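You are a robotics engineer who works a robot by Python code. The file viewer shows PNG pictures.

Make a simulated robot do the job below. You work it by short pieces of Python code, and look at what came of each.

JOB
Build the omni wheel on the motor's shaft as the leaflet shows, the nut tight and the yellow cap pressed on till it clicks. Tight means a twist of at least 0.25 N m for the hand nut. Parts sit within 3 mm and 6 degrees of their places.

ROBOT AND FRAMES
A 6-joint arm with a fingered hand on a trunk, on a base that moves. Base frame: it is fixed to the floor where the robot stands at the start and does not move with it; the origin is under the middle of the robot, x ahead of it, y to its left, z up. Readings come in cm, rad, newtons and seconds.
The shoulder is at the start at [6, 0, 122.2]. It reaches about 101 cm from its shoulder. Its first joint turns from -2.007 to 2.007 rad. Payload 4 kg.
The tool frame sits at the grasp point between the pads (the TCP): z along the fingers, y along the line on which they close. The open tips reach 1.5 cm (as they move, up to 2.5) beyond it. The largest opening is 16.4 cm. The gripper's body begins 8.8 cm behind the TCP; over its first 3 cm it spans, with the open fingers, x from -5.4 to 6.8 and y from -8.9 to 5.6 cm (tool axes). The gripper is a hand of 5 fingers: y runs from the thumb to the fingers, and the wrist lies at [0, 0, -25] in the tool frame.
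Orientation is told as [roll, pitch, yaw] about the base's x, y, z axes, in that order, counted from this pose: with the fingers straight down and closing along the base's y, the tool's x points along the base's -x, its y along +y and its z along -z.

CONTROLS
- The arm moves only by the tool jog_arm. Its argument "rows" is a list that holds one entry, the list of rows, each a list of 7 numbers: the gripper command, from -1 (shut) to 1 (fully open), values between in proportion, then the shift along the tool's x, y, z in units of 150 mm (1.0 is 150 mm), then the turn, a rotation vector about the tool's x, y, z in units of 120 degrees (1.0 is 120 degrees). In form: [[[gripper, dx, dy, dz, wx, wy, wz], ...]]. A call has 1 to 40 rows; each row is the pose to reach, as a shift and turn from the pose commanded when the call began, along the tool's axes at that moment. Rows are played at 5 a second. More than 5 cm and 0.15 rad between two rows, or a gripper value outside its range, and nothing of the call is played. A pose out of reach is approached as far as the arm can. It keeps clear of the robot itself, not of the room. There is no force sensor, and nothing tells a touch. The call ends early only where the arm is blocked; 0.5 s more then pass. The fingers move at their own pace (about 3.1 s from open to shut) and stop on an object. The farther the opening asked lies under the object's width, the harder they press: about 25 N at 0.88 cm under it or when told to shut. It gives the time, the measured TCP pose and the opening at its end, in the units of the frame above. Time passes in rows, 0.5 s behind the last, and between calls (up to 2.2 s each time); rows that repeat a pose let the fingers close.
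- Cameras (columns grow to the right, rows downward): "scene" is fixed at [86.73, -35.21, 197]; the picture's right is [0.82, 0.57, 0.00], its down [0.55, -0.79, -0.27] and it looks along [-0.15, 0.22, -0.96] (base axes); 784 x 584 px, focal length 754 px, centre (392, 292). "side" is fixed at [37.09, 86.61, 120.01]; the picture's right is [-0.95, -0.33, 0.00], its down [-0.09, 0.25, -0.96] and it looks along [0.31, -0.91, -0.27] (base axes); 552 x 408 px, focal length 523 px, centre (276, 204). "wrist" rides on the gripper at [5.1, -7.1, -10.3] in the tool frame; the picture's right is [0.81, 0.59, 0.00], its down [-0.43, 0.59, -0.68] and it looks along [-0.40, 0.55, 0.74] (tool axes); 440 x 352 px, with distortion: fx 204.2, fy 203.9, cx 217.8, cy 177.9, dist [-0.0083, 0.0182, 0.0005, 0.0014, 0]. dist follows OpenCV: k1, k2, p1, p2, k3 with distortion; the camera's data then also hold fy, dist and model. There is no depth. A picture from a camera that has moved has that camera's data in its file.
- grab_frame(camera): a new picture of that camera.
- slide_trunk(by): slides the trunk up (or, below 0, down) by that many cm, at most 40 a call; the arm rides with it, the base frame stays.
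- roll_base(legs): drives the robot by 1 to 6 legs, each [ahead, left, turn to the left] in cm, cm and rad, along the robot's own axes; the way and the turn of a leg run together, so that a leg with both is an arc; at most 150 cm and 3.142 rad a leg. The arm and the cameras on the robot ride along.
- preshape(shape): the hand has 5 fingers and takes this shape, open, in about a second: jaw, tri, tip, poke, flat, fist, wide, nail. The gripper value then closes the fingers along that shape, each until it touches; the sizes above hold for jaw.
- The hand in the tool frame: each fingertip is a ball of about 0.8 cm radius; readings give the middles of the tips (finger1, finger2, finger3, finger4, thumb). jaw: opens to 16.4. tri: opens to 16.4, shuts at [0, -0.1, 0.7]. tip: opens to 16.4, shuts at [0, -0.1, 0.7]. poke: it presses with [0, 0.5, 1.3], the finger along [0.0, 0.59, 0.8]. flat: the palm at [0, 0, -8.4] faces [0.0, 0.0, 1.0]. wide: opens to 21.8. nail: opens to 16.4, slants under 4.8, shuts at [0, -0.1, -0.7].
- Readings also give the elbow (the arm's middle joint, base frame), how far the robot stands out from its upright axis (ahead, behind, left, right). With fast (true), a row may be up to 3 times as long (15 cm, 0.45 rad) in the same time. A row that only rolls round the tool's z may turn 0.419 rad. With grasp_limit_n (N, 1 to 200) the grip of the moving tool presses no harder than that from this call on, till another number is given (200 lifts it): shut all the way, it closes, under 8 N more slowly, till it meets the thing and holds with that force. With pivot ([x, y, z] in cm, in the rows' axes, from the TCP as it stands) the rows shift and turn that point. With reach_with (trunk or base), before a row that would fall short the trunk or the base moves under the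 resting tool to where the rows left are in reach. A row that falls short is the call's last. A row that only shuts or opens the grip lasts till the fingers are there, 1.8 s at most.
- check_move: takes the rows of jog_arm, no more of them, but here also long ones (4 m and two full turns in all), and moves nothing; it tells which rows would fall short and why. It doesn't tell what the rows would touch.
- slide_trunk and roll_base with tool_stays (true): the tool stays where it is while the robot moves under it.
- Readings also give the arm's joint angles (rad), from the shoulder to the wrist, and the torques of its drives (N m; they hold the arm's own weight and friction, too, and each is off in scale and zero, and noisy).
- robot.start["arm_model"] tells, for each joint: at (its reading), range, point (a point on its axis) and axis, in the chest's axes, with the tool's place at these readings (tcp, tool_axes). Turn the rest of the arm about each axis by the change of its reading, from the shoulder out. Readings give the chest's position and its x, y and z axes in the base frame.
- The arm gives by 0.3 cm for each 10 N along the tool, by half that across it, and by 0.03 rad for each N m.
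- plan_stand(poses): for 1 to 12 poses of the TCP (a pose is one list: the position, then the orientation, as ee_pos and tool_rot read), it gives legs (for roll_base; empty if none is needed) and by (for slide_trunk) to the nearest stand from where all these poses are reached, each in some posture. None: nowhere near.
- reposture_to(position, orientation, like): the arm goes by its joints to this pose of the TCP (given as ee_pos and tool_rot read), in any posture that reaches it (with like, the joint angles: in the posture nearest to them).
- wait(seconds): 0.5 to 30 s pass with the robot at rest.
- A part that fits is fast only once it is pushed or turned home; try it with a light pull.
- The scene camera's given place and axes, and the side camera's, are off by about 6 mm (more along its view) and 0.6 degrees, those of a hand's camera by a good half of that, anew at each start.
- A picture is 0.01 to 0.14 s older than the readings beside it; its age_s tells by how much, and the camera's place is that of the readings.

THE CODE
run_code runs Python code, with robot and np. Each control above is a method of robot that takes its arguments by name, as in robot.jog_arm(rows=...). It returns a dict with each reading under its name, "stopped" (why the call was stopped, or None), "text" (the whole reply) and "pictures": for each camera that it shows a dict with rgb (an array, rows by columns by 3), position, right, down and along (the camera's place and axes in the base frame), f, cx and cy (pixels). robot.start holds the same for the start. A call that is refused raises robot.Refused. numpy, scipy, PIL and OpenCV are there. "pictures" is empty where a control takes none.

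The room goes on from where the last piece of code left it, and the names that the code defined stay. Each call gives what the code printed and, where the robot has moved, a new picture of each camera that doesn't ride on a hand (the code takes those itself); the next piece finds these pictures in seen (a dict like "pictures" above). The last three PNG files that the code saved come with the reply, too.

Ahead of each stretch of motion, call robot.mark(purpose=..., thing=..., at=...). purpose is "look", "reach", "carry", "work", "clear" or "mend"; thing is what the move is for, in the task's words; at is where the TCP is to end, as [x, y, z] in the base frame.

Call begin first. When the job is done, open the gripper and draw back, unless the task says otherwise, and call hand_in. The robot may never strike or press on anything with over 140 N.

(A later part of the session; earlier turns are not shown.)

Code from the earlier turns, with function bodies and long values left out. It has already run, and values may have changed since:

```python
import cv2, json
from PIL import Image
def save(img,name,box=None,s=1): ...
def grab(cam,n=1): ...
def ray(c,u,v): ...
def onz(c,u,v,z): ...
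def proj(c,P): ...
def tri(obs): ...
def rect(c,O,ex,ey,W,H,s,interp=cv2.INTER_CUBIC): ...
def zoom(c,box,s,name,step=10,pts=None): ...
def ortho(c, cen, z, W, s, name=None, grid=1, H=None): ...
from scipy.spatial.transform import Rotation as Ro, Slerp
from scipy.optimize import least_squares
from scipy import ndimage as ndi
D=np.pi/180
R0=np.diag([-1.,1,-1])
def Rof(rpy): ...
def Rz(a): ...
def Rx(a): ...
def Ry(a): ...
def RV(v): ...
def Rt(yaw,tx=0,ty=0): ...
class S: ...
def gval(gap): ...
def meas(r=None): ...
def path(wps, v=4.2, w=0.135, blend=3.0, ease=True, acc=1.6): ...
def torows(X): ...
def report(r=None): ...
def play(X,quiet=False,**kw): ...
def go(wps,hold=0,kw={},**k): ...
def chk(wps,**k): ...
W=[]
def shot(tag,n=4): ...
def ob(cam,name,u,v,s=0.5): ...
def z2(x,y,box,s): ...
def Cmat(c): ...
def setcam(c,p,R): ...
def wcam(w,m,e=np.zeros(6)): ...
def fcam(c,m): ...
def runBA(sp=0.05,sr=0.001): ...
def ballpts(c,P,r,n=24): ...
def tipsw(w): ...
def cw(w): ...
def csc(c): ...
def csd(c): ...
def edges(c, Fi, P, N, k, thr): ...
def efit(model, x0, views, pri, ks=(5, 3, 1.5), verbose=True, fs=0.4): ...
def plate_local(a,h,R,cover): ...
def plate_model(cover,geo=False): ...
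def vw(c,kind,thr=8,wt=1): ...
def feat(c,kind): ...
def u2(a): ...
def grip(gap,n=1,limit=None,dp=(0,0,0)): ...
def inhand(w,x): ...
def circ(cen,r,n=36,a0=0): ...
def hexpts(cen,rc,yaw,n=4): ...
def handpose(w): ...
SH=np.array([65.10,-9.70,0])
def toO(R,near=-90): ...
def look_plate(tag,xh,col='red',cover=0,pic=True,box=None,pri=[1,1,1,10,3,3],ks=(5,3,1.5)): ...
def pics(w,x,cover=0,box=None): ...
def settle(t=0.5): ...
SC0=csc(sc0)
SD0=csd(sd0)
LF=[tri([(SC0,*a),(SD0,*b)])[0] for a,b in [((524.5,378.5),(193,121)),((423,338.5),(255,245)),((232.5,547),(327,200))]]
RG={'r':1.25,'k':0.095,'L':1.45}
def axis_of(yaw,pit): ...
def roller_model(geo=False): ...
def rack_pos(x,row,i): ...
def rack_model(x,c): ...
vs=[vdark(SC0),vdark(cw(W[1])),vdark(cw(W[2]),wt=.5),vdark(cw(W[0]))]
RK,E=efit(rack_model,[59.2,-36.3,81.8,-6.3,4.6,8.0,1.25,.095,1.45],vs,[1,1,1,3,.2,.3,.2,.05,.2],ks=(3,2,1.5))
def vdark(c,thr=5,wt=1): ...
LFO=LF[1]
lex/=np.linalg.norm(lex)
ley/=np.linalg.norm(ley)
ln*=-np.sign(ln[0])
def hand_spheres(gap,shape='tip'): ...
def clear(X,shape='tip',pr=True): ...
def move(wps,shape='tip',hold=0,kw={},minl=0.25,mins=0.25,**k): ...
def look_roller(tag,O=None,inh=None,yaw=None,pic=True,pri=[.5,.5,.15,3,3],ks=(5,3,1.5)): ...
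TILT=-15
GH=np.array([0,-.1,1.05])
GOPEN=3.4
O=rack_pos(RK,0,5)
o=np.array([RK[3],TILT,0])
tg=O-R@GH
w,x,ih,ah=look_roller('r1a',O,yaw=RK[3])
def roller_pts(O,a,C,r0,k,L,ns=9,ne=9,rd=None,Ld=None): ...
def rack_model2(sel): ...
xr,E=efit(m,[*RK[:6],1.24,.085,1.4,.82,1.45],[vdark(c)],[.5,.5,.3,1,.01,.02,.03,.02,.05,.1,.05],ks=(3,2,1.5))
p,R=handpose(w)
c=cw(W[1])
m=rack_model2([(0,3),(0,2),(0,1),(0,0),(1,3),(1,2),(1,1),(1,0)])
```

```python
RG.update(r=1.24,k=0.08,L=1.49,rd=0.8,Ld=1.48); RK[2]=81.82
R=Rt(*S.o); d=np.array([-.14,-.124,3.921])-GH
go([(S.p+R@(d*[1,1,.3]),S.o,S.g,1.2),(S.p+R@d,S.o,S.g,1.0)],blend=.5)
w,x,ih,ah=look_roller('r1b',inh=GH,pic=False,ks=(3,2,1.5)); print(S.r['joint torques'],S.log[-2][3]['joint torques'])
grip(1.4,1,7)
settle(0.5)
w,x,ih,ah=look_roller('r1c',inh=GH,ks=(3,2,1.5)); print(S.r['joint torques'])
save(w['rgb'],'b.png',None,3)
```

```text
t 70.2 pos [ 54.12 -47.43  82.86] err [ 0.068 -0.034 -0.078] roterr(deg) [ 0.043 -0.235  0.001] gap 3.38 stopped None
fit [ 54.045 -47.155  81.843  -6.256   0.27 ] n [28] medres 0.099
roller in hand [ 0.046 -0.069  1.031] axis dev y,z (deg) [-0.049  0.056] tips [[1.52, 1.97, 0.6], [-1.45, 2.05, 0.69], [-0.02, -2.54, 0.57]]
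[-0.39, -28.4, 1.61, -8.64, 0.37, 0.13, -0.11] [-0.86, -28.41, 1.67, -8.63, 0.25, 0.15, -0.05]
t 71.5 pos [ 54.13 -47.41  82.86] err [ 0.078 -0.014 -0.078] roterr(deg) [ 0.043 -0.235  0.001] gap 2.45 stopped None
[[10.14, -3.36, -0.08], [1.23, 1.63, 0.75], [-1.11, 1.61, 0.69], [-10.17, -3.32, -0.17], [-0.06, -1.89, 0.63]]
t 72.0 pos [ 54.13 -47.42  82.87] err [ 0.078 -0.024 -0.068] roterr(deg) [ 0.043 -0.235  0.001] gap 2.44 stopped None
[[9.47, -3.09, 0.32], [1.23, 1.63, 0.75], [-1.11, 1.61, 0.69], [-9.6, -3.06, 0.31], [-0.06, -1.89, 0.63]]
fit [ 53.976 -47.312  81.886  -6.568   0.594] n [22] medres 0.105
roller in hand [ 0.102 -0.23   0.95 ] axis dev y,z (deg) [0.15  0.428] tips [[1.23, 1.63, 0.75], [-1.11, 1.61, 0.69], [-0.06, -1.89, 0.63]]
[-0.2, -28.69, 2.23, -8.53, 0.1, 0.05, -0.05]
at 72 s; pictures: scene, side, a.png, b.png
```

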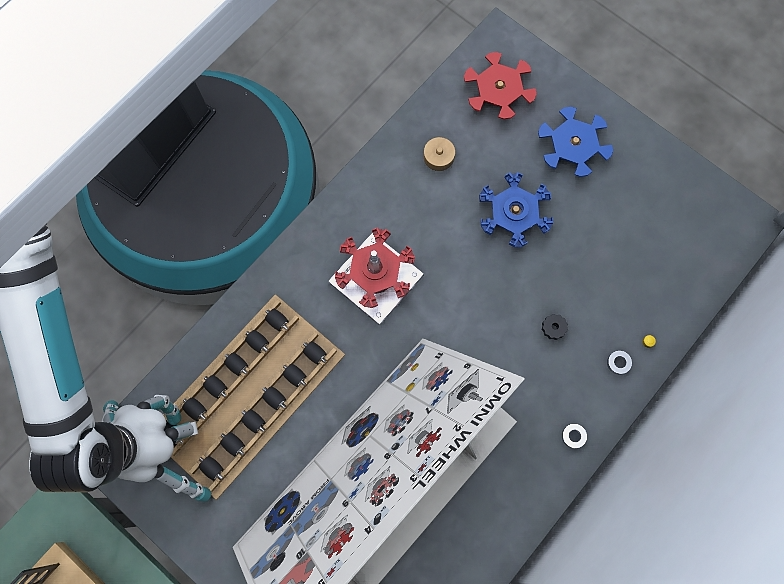

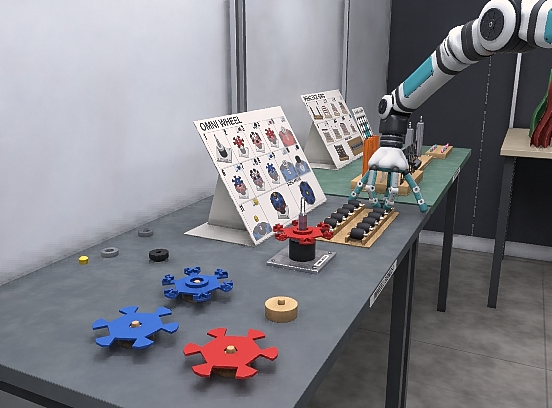

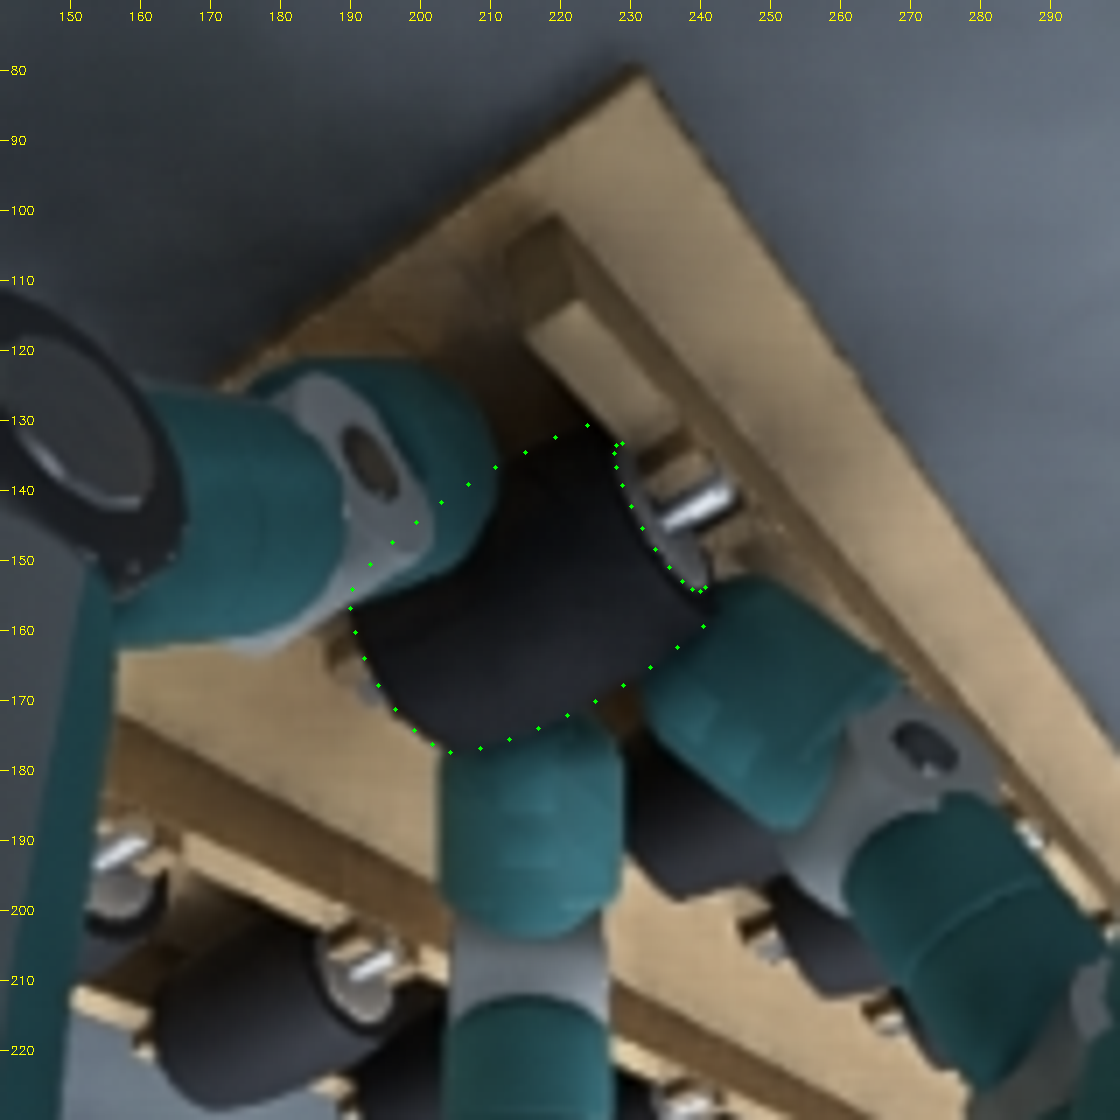

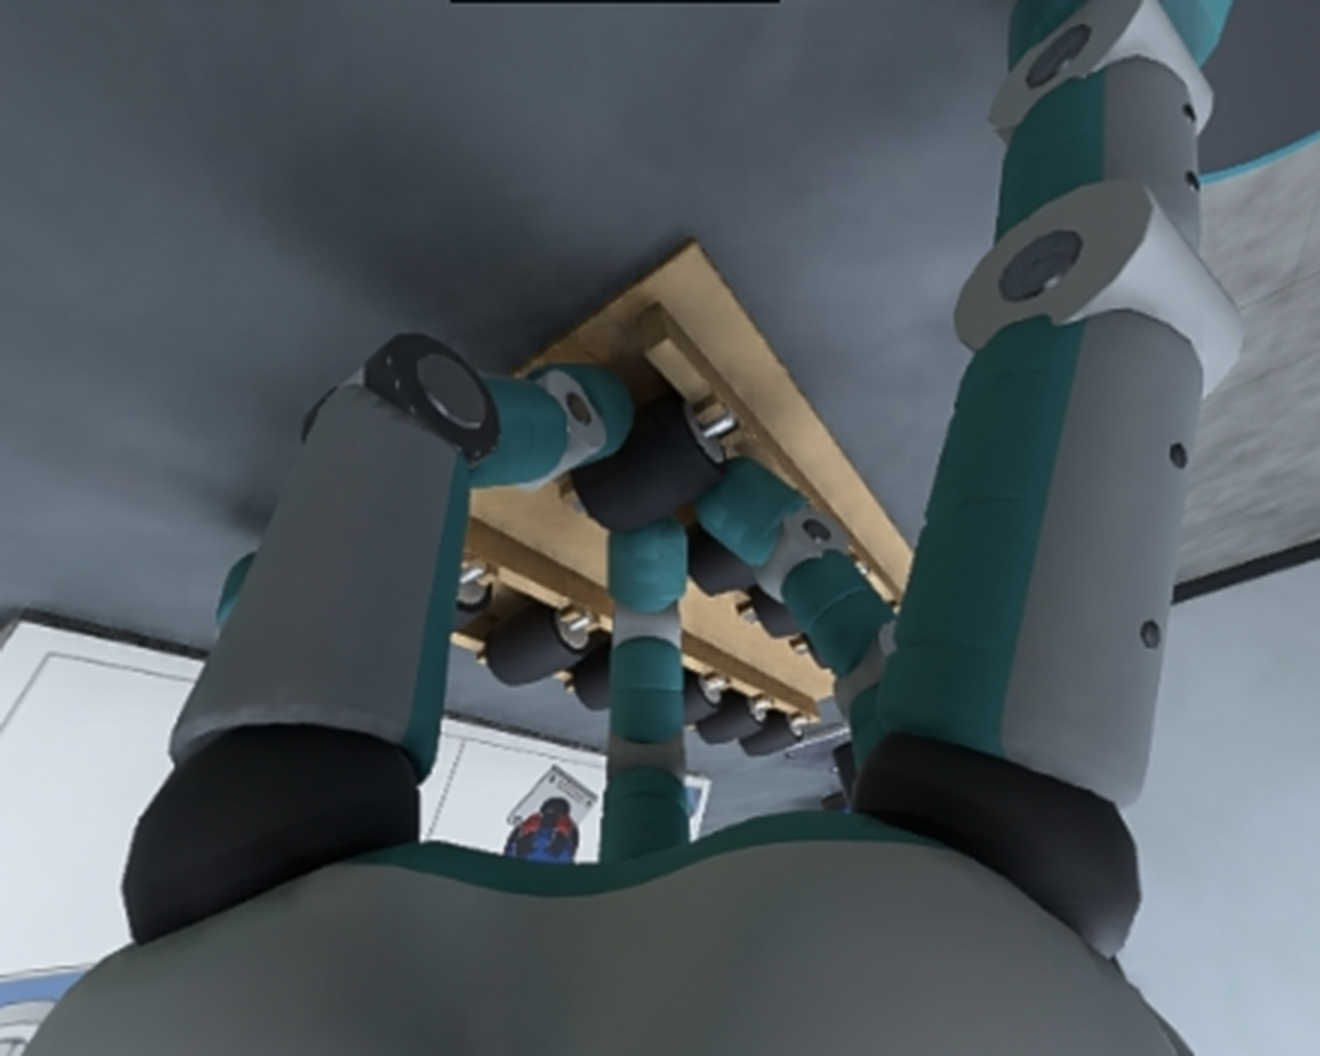

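```python
def byTag(t): return [w for w in W if w['tag']==t][-1]
def refit(t,xh,col='red',cover=0):
    w=byTag(t); c=cw(w); p,R=handpose(w); a=Ro.from_matrix(R@R0.T).as_euler('xyz'); n=-R[:,2]
    x0=[*(p+R@np.array(xh[:3])),a[2]/D+xh[3],-np.arcsin(n[1])/D,np.arcsin(n[0])/D]
    return c,efit(plate_model(cover),x0,[vw(c,col)],[1,1,1,10,3,3])[0]
def notchview(c,x,k,h,s=110):
    Rm=RV([x[4]*D,x[5]*D,0])@Rz((x[3]+30+60*k)*D); e,t,n=Rm.T
    a=rect(c,x[:3]+7*e+3*t+h*n,-t,-e,6,4,s).copy()
    for q in np.arange(3,7.01,.5): v=int((7-q)*s); cv2.line(a,(0,v),(12,v),(255,255,0),1); cv2.putText(a,'%g'%q,(14,v+4),0,.4,(255,255,0),1); cv2.line(a,(3*s-10,v),(3*s+10,v),(255,255,0),1)
    for q in np.arange(-3,3.01,.5): u=int((3-q)*s); cv2.line(a,(u,0),(u,12),(255,255,0),1); cv2.putText(a,'%g'%q,(u-8,24),0,.4,(255,255,0),1)
    return a
c,x=refit('p27',[0.03,-.32,.99,-12.5])
c2,x2=refit('p15',[-0.3,-1.2,5.9,66.8]) if 0 else refit('p4',[-.11,-1.6,.38,60.1])
rows=[]
for h in (0.5,0.6,0.7):
    rows.append(np.hstack([notchview(c,x,3,h),notchview(c,x,4,h)]))
Image.fromarray(np.vstack(rows)).save('a.png')
```

```text
fit [65.293 -9.688 93.714 -6.373 -0.556 -0.156] n [88] medres 0.068
fit [61.729 13.695 82.124  5.571 -0.308  0.162] n [87] medres 0.103
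at 72 s; pictures: a.png
```

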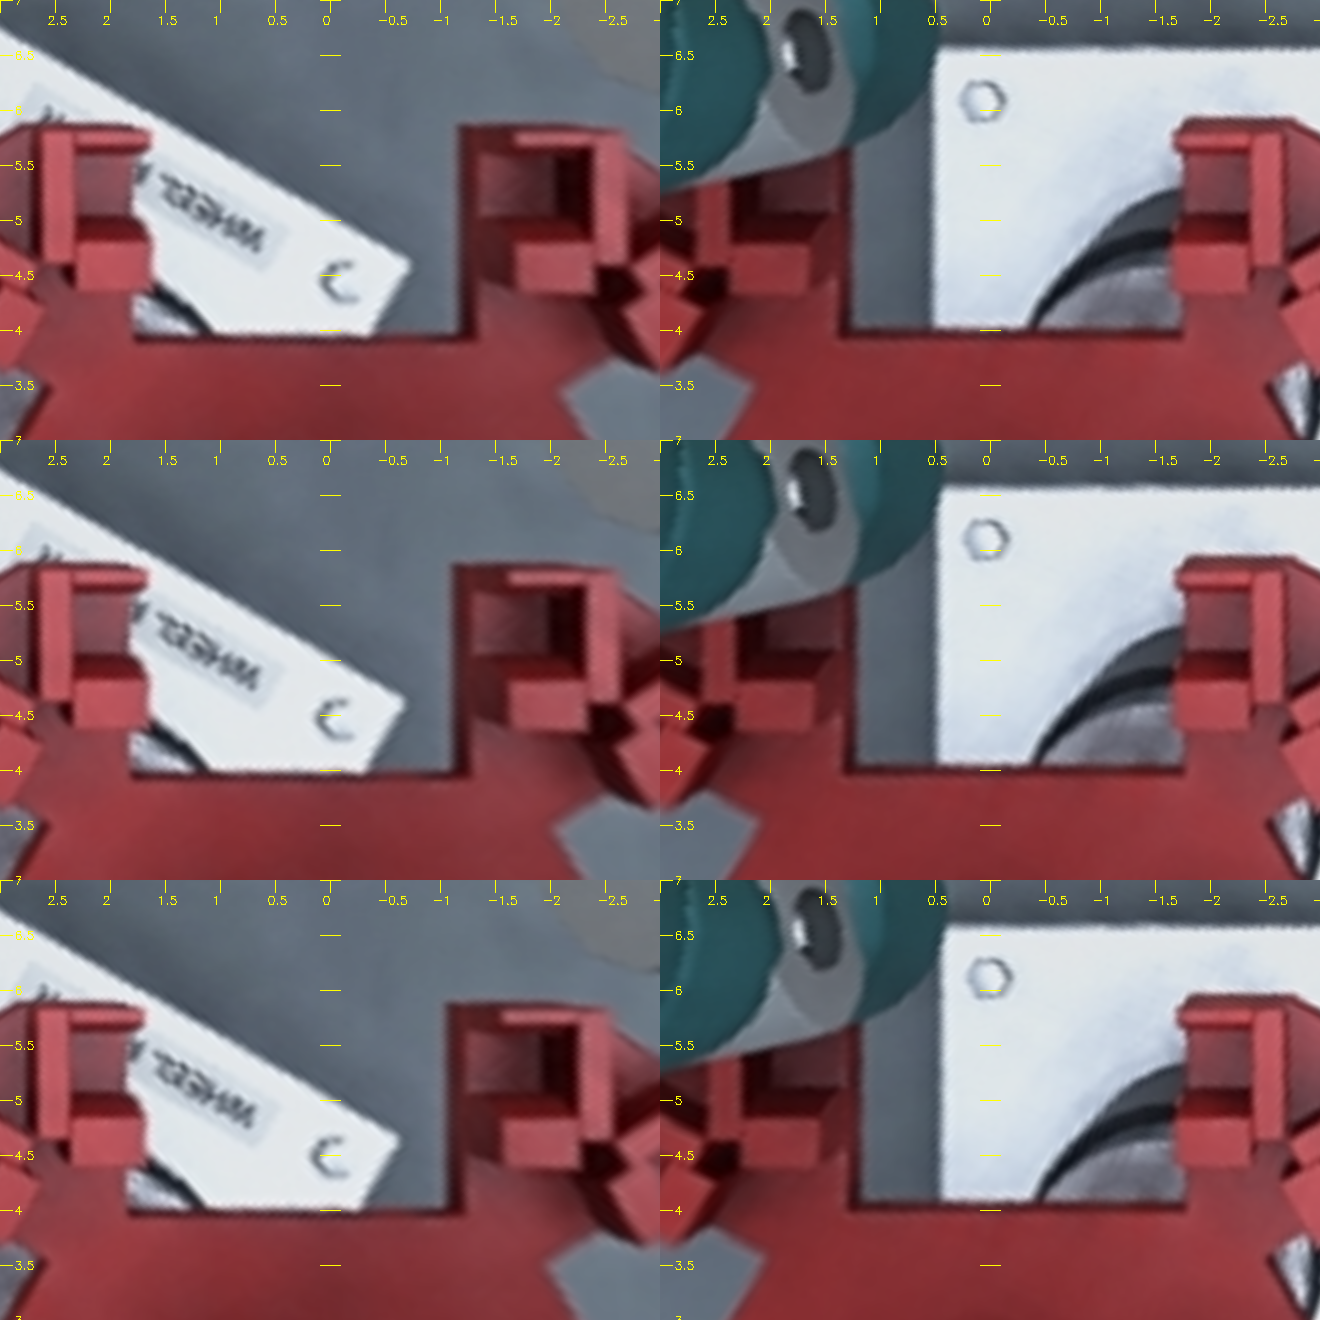

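```python
_hs=hand_spheres
def hand_spheres(gap,shape='tip'):
    Sx=_hs(gap,'jaw' if shape=='jaw' else 'tip')
    if shape=='hold':
        ex=[[*(u2(a)[:2]*r),z,1.0] for a in(-18,198) for r,z in((10.6,.2),(9.5,.75),(9.2,-1))]
        Sx=np.vstack([Sx,ex])
    return Sx
RP=5.25; WH={'c':np.array([65.2,-9.6,85.93]),'yaw':-4.8}
def seat(cen,th): return np.array([*cen[:2],cen[2]+.26])+RP*u2(th)
th=WH['yaw']-30; o=np.array([th+90,TILT,0]); tg=seat(WH['c'],th)-Rt(*o)@ih
robot.mark(purpose='carry',thing='roller 1',at=list(map(float,tg)))
go([(S.p+[0,0,1.6],S.o,S.g,0.8)])
w,x,ih,ah=look_roller('r1d',inh=ih,ks=(3,2,1.5))
```

```text
t 72.9 pos [ 54.18 -47.36  84.6 ] err [0.128 0.036 0.062] roterr(deg) [-0.071 -0.223  0.001] gap 2.44 stopped None
fit [ 53.909 -47.35   83.681  -6.165  -0.3  ] n [25] medres 0.105
roller in hand [ 0.118 -0.261  0.939] axis dev y,z (deg) [ 0.063 -0.567] tips [[1.23, 1.63, 0.75], [-1.11, 1.61, 0.69], [-0.06, -1.89, 0.63]]
at 73 s; pictures: scene, side, a.png
```

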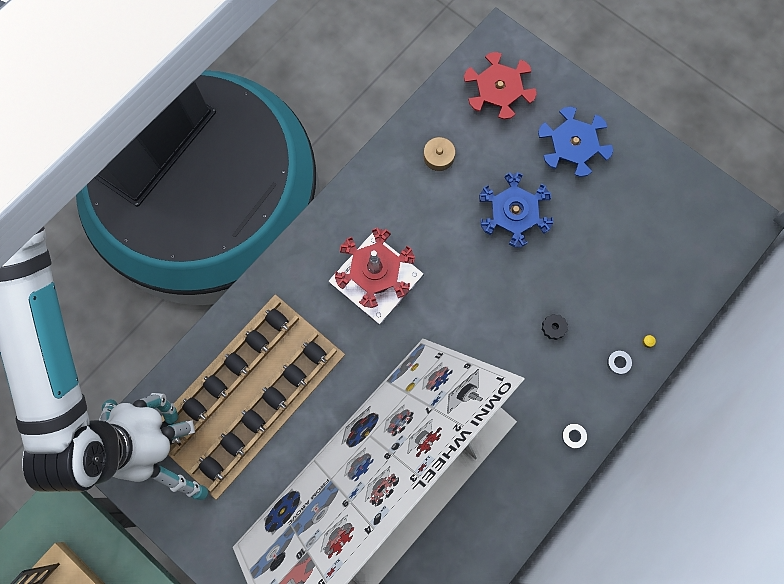

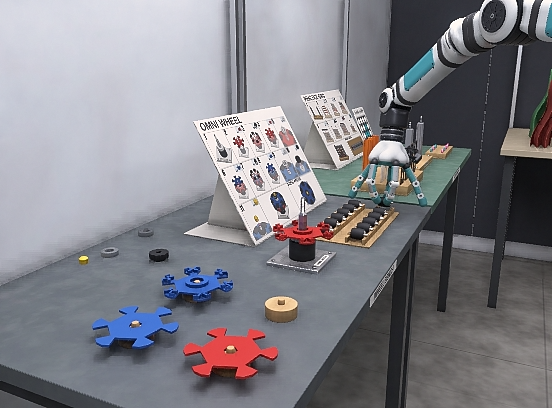

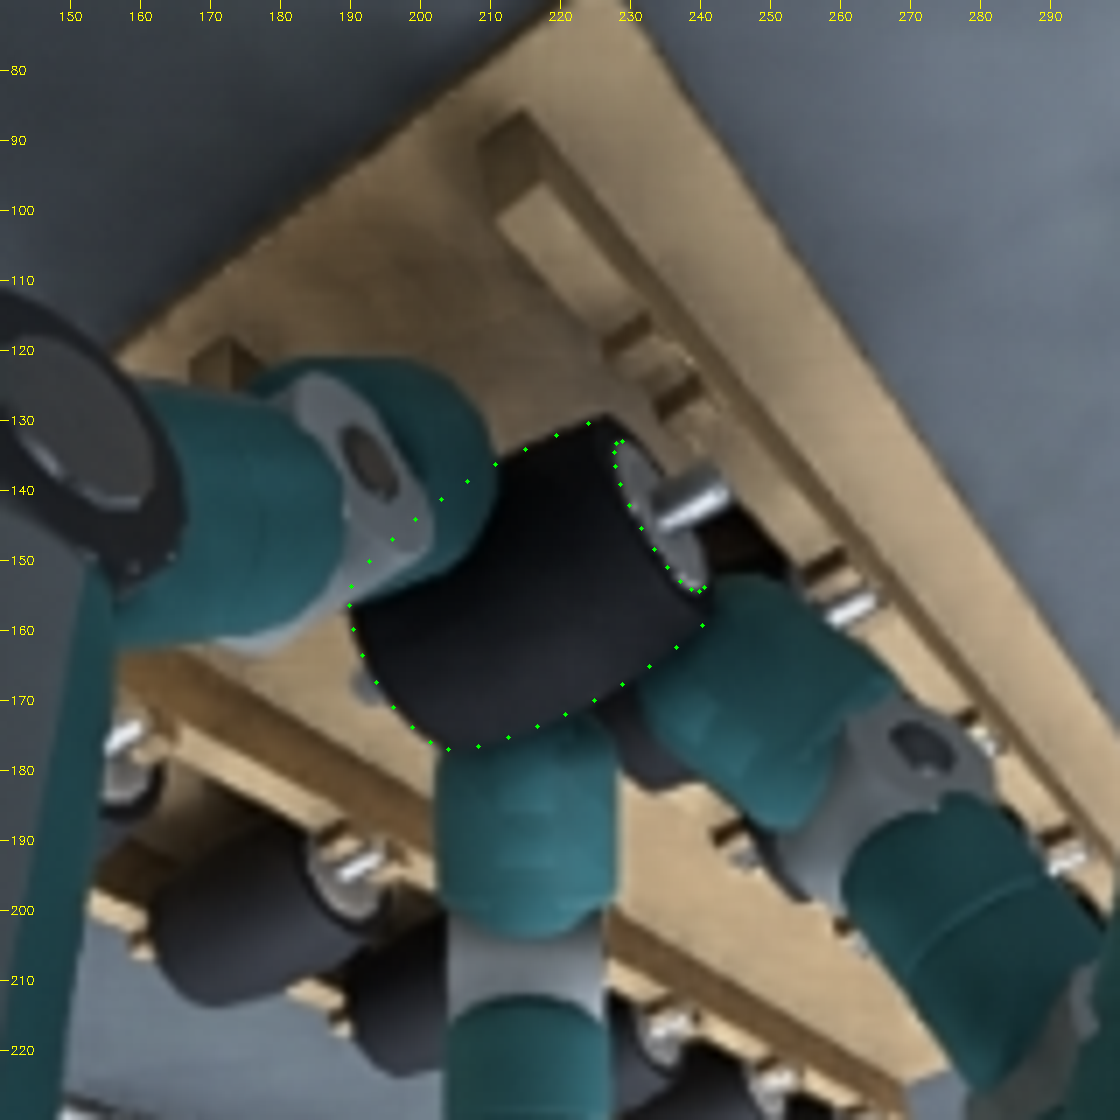

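```python
PRH=[.3,.3,.012,3,3]
IH=np.array([0.07,-.18,1.04])
o=np.array([th+90,TILT,0]); tg=seat(WH['c'],th)-Rt(*o)@IH; g=S.g
wps=[((56,-44,89.5),(2,TILT,0),g),(tg+[-.3,-4,5.0],o-[6,0,0],g),(tg+[0,0,2.0],o,g,1.5)]
chk(wps,v=3.6); move(wps,'hold',v=3.6,acc=1.2)
def look_place(tag,th,cen,yaw,col,IH,pic=True):
    w,xr,ih,ah=look_roller(tag,inh=IH,pic=False,pri=PRH,ks=(3,2,1.5)); c=cw(w)
    xp,E=efit(plate_model(0),[*cen,yaw,0,0],[vw(c,col)],[.5,.5,.3,3,.15,.15])
    thn=xp[3]+30+60*np.round((th-xp[3]-30)/60)
    d=seat(xp[:3],thn)-xr[:3]; dyaw=(thn+90-xr[3]+90)%180-90
    print('to seat: radial %.2f tang %.2f z %.2f  dyaw %.1f pitch %.1f'%(d@u2(thn),d@u2(thn+90),d[2],dyaw,xr[4]))
    if pic:
        a=zoom(c,(130,70,330,270),6,'a.png',pts=np.vstack([proj(c,roller_model()(xr,c)[0]),proj(c,plate_model(0)(xp,c)[0])]))
        c2=csd(w['side']); zoom(c2,(260,195,350,260),12,'b.png')
    return w,xr,xp,d,dyaw
w,xr,xp,d,dyaw=look_place('r1e',th,WH['c'],WH['yaw'],'red',IH)
```

```text
15 rows
every row is in reach
fingertips at the last pose, as now bent (base frame): [[66.5, -21.9, 88.1], [67.5, -12.6, 89.0], [68.8, -10.7, 89.0], [77.4, -6.5, 88.1], [71.0, -13.5, 88.2]]
rows 15 clear: leaflet 3.3 shaft 1.8 table 3.0
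t 77.0 pos [ 69.62 -12.57  89.37] err [-0.009  0.023  0.129] roterr(deg) [ 0.166  0.038 -0.311] gap 2.31 stopped None
fit [ 69.629 -12.625  88.259  55.199  -0.784] n [26] medres 0.092
roller in hand [ 0.09  -0.267  1.015] axis dev y,z (deg) [-0.048 -0.946] tips [[1.23, 1.63, 0.75], [-1.16, 1.47, 0.74], [-0.06, -1.89, 0.63]]
fit [65.075 -9.325 85.955 -5.366 -0.009  0.   ] n [32] medres 0.078
to seat: radial -0.37 tang 0.06 z -2.04  dyaw -0.6 pitch -0.8
at 77 s; pictures: scene, side, a.png, b.png
```

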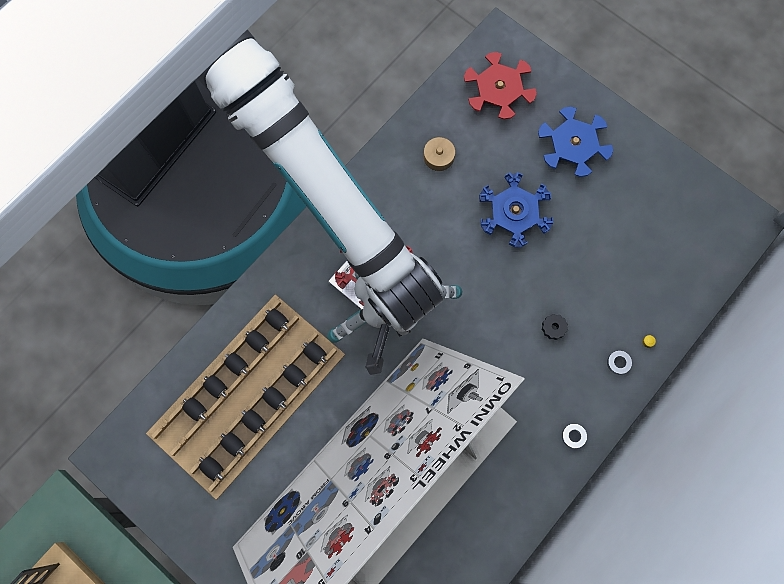

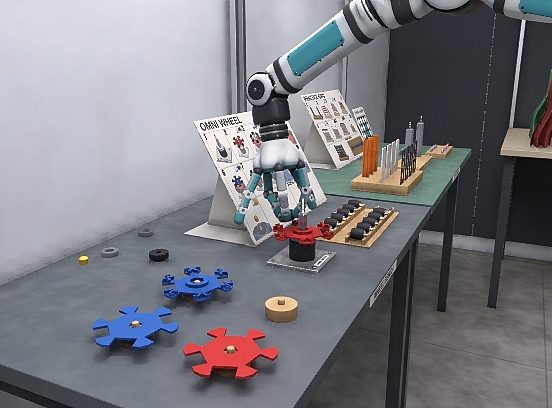

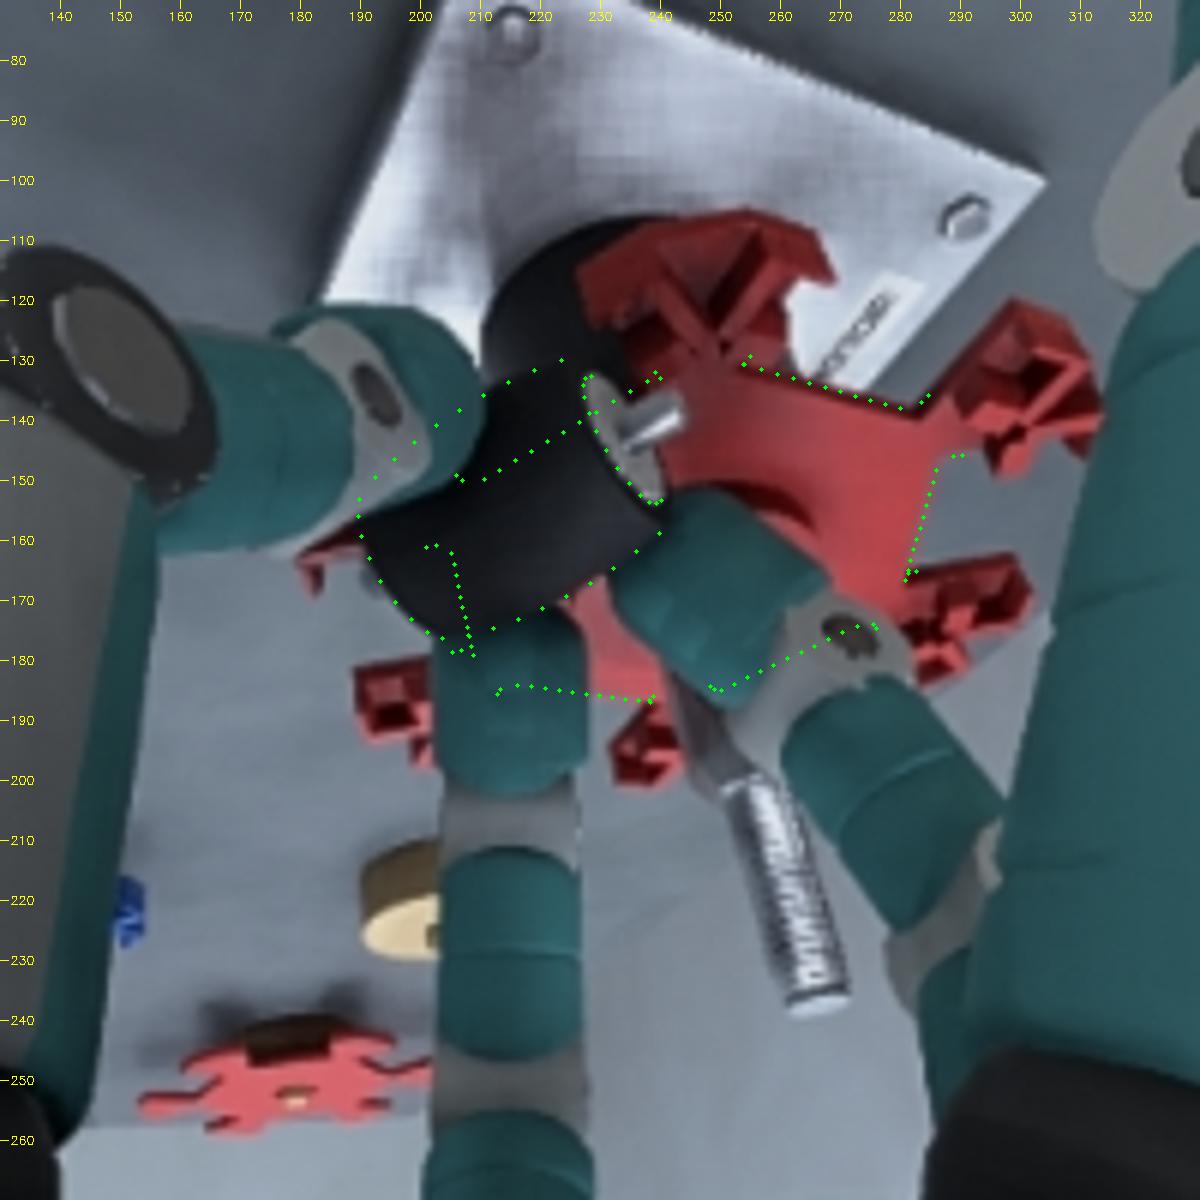

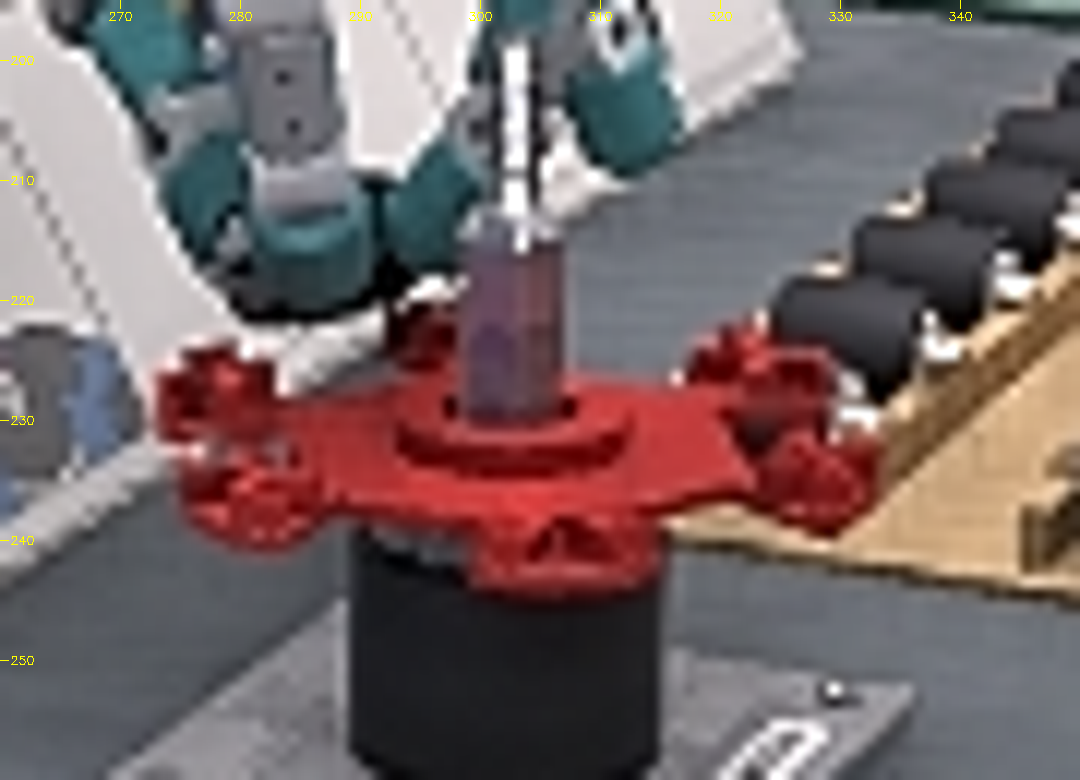

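```python
LP=dict(a=3.72,h=1.65,eo=5.83,tw=2.62,t=0.3,H=0.55)
def lower_solids(a,h,eo,tw,t,H):
    base=[];boxes=[]
    for k in range(6):
        e=u2(30+60*k)[:2]; tt=u2(120+60*k)[:2]; q=lambda u,v:u*e+v*tt
        base+=[q(eo,-tw),q(eo,-h),q(a,-h),q(a,h),q(eo,h),q(eo,tw)]
        for s in(-1,1):
            for e0,e1,t0,t1 in((4.33,4.83,h,2.35),(eo-.15,eo,h,tw),(4.6,eo,2.35,tw)):
                boxes.append((np.array([q(e0,s*t0),q(e1,s*t0),q(e1,s*t1),q(e0,s*t1)]),0,H))
    return [(np.array(base),-t,0)]+boxes+[(circ([0,0,0],2.0,24)[0][:,:2],0,H)]
def solid_samples(sol,ds=0.25):
    P=[];T=[]
    for poly,z0,z1 in sol:
        for i in range(len(poly)):
            A,B=poly[i],poly[(i+1)%len(poly)]; L=np.linalg.norm(B-A); n=int(L/ds)
            for f in (np.arange(n)+.5)/max(n,1):
                for z in(z0,z1): P.append([*(A+(B-A)*f),z]);T.append([*((B-A)/L),0])
            if z1-z0>.4 and len(poly)<6: P.append([*A,(z0+z1)/2]);T.append([0,0,1.])
    return np.array(P),np.array(T)
def Rplate(x): return RV([x[4]*D,x[5]*D,0])@Rz(x[3]*D)
def solid_mask(sol,x,c,ss=4):
    Hh,Ww=c['rgb'].shape[:2]; m=np.zeros((Hh*ss,Ww*ss),np.uint8); Rm=Rplate(x)
    for poly,z0,z1 in sol:
        n=len(poly); lo=(proj(c,np.c_[poly,np.full(n,z0)]@Rm.T+x[:3])*ss*16-8).round().astype(np.int32); hi=(proj(c,np.c_[poly,np.full(n,z1)]@Rm.T+x[:3])*ss*16-8).round().astype(np.int32)
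        cv2.fillPoly(m,[lo],1,8,4); cv2.fillPoly(m,[hi],1,8,4)
        for i in range(n): j=(i+1)%n; cv2.fillPoly(m,[np.array([lo[i],lo[j],hi[j],hi[i]])],1,8,4)
    return m
def sil(sol,smp,x,c):
    P,T=smp; Rm=Rplate(x); Pw=P@Rm.T+x[:3]; Tw=T@Rm.T; m=solid_mask(sol,x,c)
    uv=proj(c,Pw); t=proj(c,Pw+Tw*.01)-uv; t/=np.linalg.norm(t,axis=1,keepdims=True)+1e-12; n=np.stack([-t[:,1],t[:,0]],1)
    f=lambda d:ndi.map_coordinates(m,[(uv[:,1]+d*n[:,1])*4-.5,(uv[:,0]+d*n[:,0])*4-.5],order=0,cval=1)
    a=(f(.4)==0)&(f(2)==0)&(f(-.6)==1)&(f(-1.5)==1); b=(f(-.4)==0)&(f(-2)==0)&(f(.6)==1)&(f(1.5)==1)
    n[b]*=-1; k=a|b
    return P[k],T[k],np.outer(n[k,0],c['right'])+np.outer(n[k,1],c['down'])
def sfit(sol,x0,views,pri,ks=(5,3,1.5,1.5),verbose=True):
    smp=solid_samples(sol); x=np.array(x0,float); x0=x.copy(); pri=np.array(pri,float)
    for k in ks:
        E=[]
        for c,Fi,thr,wt in views:
            P,T,No=sil(sol,smp,x,c); Rm=Rplate(x)
            q,n,ok=edges(c,Fi,P@Rm.T+x[:3],(T@Rm.T,No),k if 'dist' in c else min(k,2.5),thr); E.append((P[ok],q[ok],n[ok]))
        def res(y):
            Rm=Rplate(y)
            return np.concatenate([wt*(((proj(c,P@Rm.T+y[:3])-q)*n).sum(1)+y[6]) for (c,Fi,thr,wt),(P,q,n) in zip(views,E)]+[(y[:6]-x0[:6])/pri*0.4,[y[6]/.3*.4]])
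        o=least_squares(res,np.r_[x[:6],0],loss='cauchy',f_scale=0.4*max(1,k/2),x_scale=np.r_[pri,.3]); x=o.x[:6]
    if verbose: print('sfit',x,'bias %.2f'%o.x[6],'n',[len(e[0]) for e in E],'medres',np.median(np.abs(o.fun)).round(3),'sig',(np.sqrt(np.diag(np.linalg.pinv(o.jac.T@o.jac)))*.4)[:4])
    return x,[proj(v[0],e[0]@Rplate(x).T+x[:3]) for v,e in zip(views,E)]
LOW=lower_solids(**LP)
c=cw(byTag('p27')); x,pp=sfit(LOW,[65.293,-9.688,93.714,-6.373,-.5,-.15],[vw(c,'red')],[1,1,1,5,3,3])
zoom(c,(110,30,330,230),6,'a.png',pts=pp[0])
c=cw(w); x,pp=sfit(LOW,xp,[vw(c,'red')],[.5,.5,.3,3,.15,.15])
zoom(c,(170,90,330,220),8,'b.png',pts=pp[0])
c2=csd(w['side']); c3=csc(byTag('r1d')['scene']); x,pp=sfit(LOW,xp,[vw(c2,'red'),vw(c3,'red')],[.5,.5,.3,3,1,1])
print(onz(c,266.3,236.8,93.1))
```

```text
sfit [65.304 -9.662 93.673 -6.408 -0.284 -0.469] bias 0.16 n [257] medres 0.216 sig [0.005 0.007 0.012 0.06 ]
sfit [65.068 -9.29  85.934 -4.96   0.244  0.233] bias 0.22 n [147] medres 0.17 sig [0.02  0.022 0.021 0.119]
sfit [65.067 -9.698 85.984 -4.988 -1.168  0.015] bias -0.25 n [181, 363] medres 0.22 sig [0.007 0.008 0.012 0.099]
[65.149 -9.366 93.1  ]
at 77 s; pictures: a.png, b.png
```

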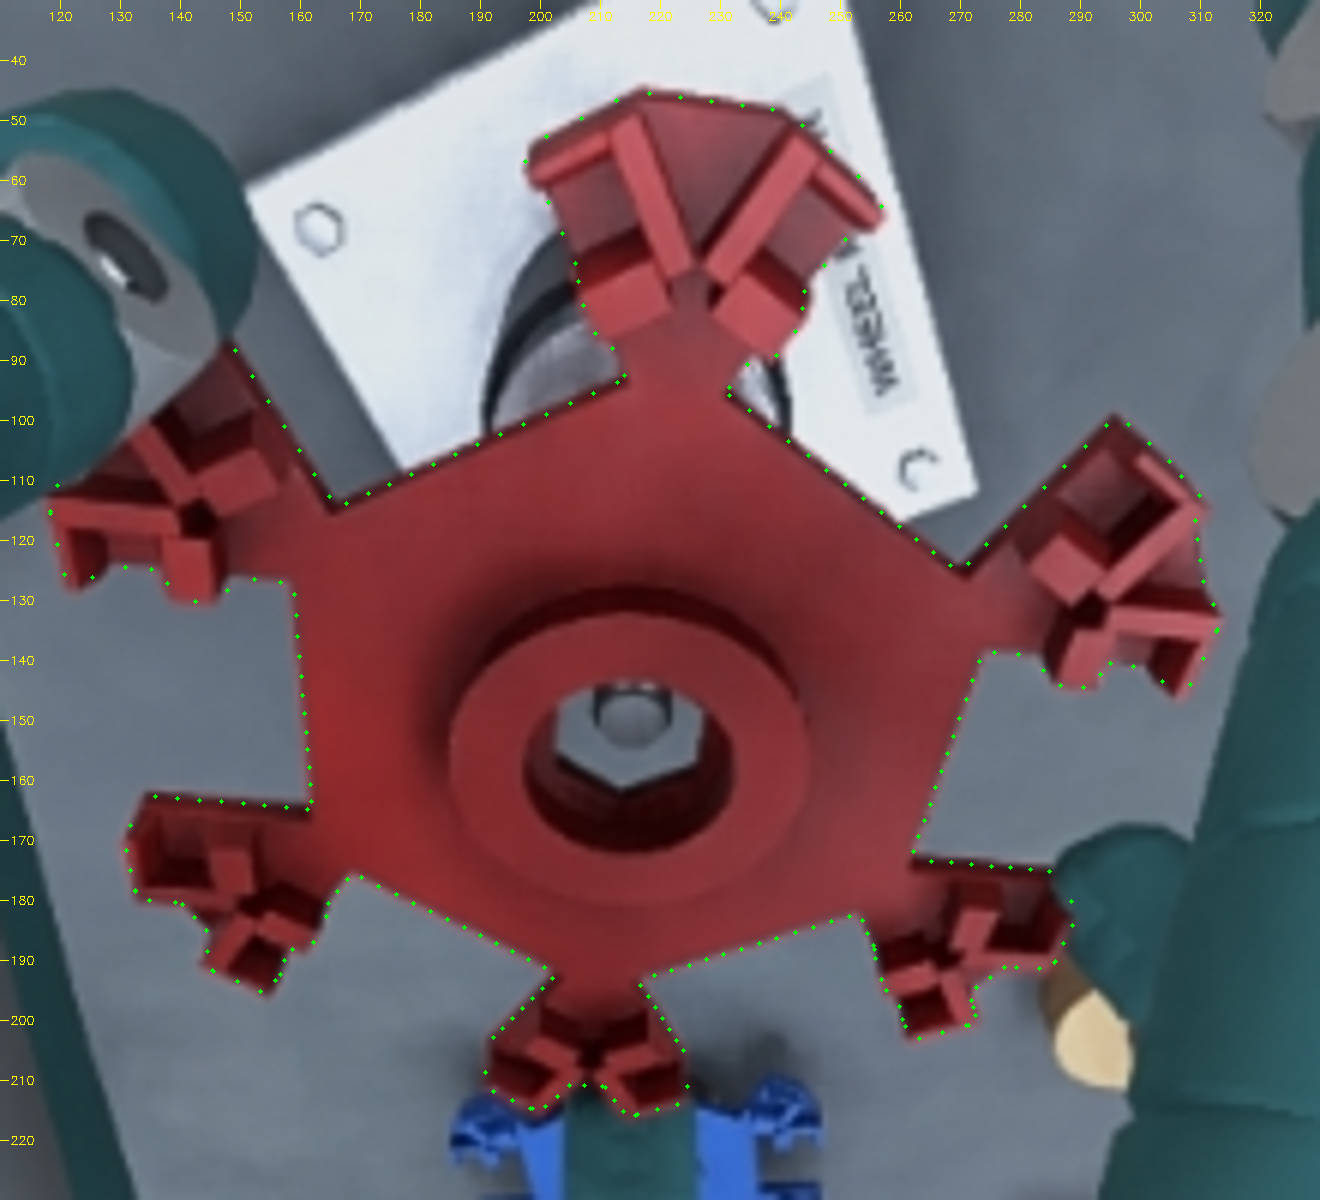

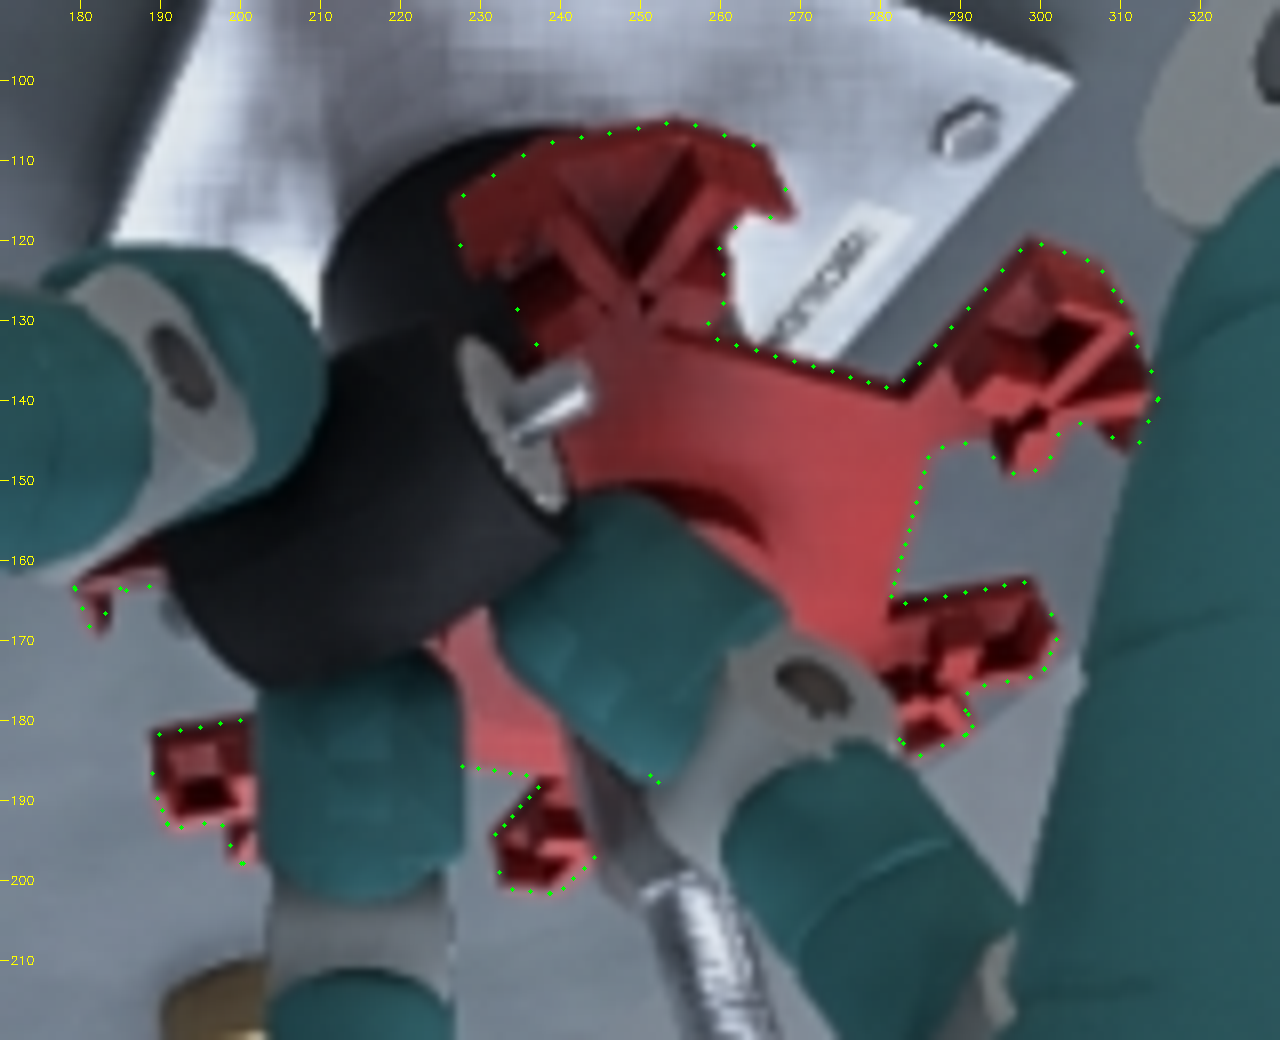

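```python
PLOG=[]
def look_place(tag,th,cen,yaw,col,IH,pic=True):
    w,xr,ih,ah=look_roller(tag,inh=IH,pic=False,pri=PRH,ks=(3,2,1.5)); c=cw(w)
    xp,pp=sfit(LOW,[*cen,yaw,0,0],[vw(c,col)],[.5,.5,.3,3,.1,.1]); PLOG.append((tag,xp))
    thn=xp[3]+30+60*np.round((th-xp[3]-30)/60)
    d=seat(xp[:3],thn)-xr[:3]; dyaw=(thn+90-xr[3]+90)%180-90
    print('to seat: radial %.2f tang %.2f z %.2f  dyaw %.1f pitch %.1f'%(d@u2(thn),d@u2(thn+90),d[2],dyaw,xr[4]))
    if pic:
        a=zoom(c,(150,80,330,230),7,'a.png',pts=np.vstack([proj(c,roller_model()(xr,c)[0]),pp[0]]))
        c2=csd(w['side']); zoom(c2,(260,195,350,260),12,'b.png')
    return w,xr,xp,d,dyaw
w,xr,xp,d,dyaw=look_place('r1e',th,xp[:3],xp[3],'red',IH,False)
go([(S.p+d*[1,1,0]+[0,0,-.4],S.o+[dyaw,0,0],S.g,.8),(S.p+d+[0,0,.8],S.o+[dyaw,0,0],S.g,.8)],blend=.3)
w,xr,xp,d,dyaw=look_place('r1f',th,xp[:3],xp[3],'red',IH)
```

```text
fit [ 69.622 -12.617  88.259  55.299  -0.701] n [26] medres 0.073
roller in hand [ 0.087 -0.258  1.019] axis dev y,z (deg) [-0.167 -0.892] tips [[1.23, 1.63, 0.75], [-1.16, 1.47, 0.74], [-0.06, -1.89, 0.63]]
sfit [65.069 -9.294 85.937 -4.987  0.204  0.187] bias 0.23 n [149] medres 0.155 sig [0.019 0.021 0.021 0.11 ]
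to seat: radial -0.39 tang 0.11 z -2.06  dyaw -0.3 pitch -0.7
t 77.9 pos [ 69.25 -12.35  88.06] err [-0.128 -0.069  0.08 ] roterr(deg) [ 0.166  0.037 -0.025] gap 2.31 stopped None
fit [ 69.222 -12.374  86.98   56.132  -1.179] n [24] medres 0.059
roller in hand [ 0.093 -0.247  1.022] axis dev y,z (deg) [-0.842 -1.565] tips [[1.23, 1.63, 0.75], [-1.16, 1.47, 0.74], [-0.06, -1.89, 0.63]]
sfit [64.984 -9.271 85.89  -5.063  0.318  0.13 ] bias 0.32 n [141] medres 0.242 sig [0.02  0.024 0.022 0.134]
to seat: radial -0.00 tang 0.11 z -0.83  dyaw -1.2 pitch -1.2
at 78 s; pictures: scene, side, a.png, b.png
```

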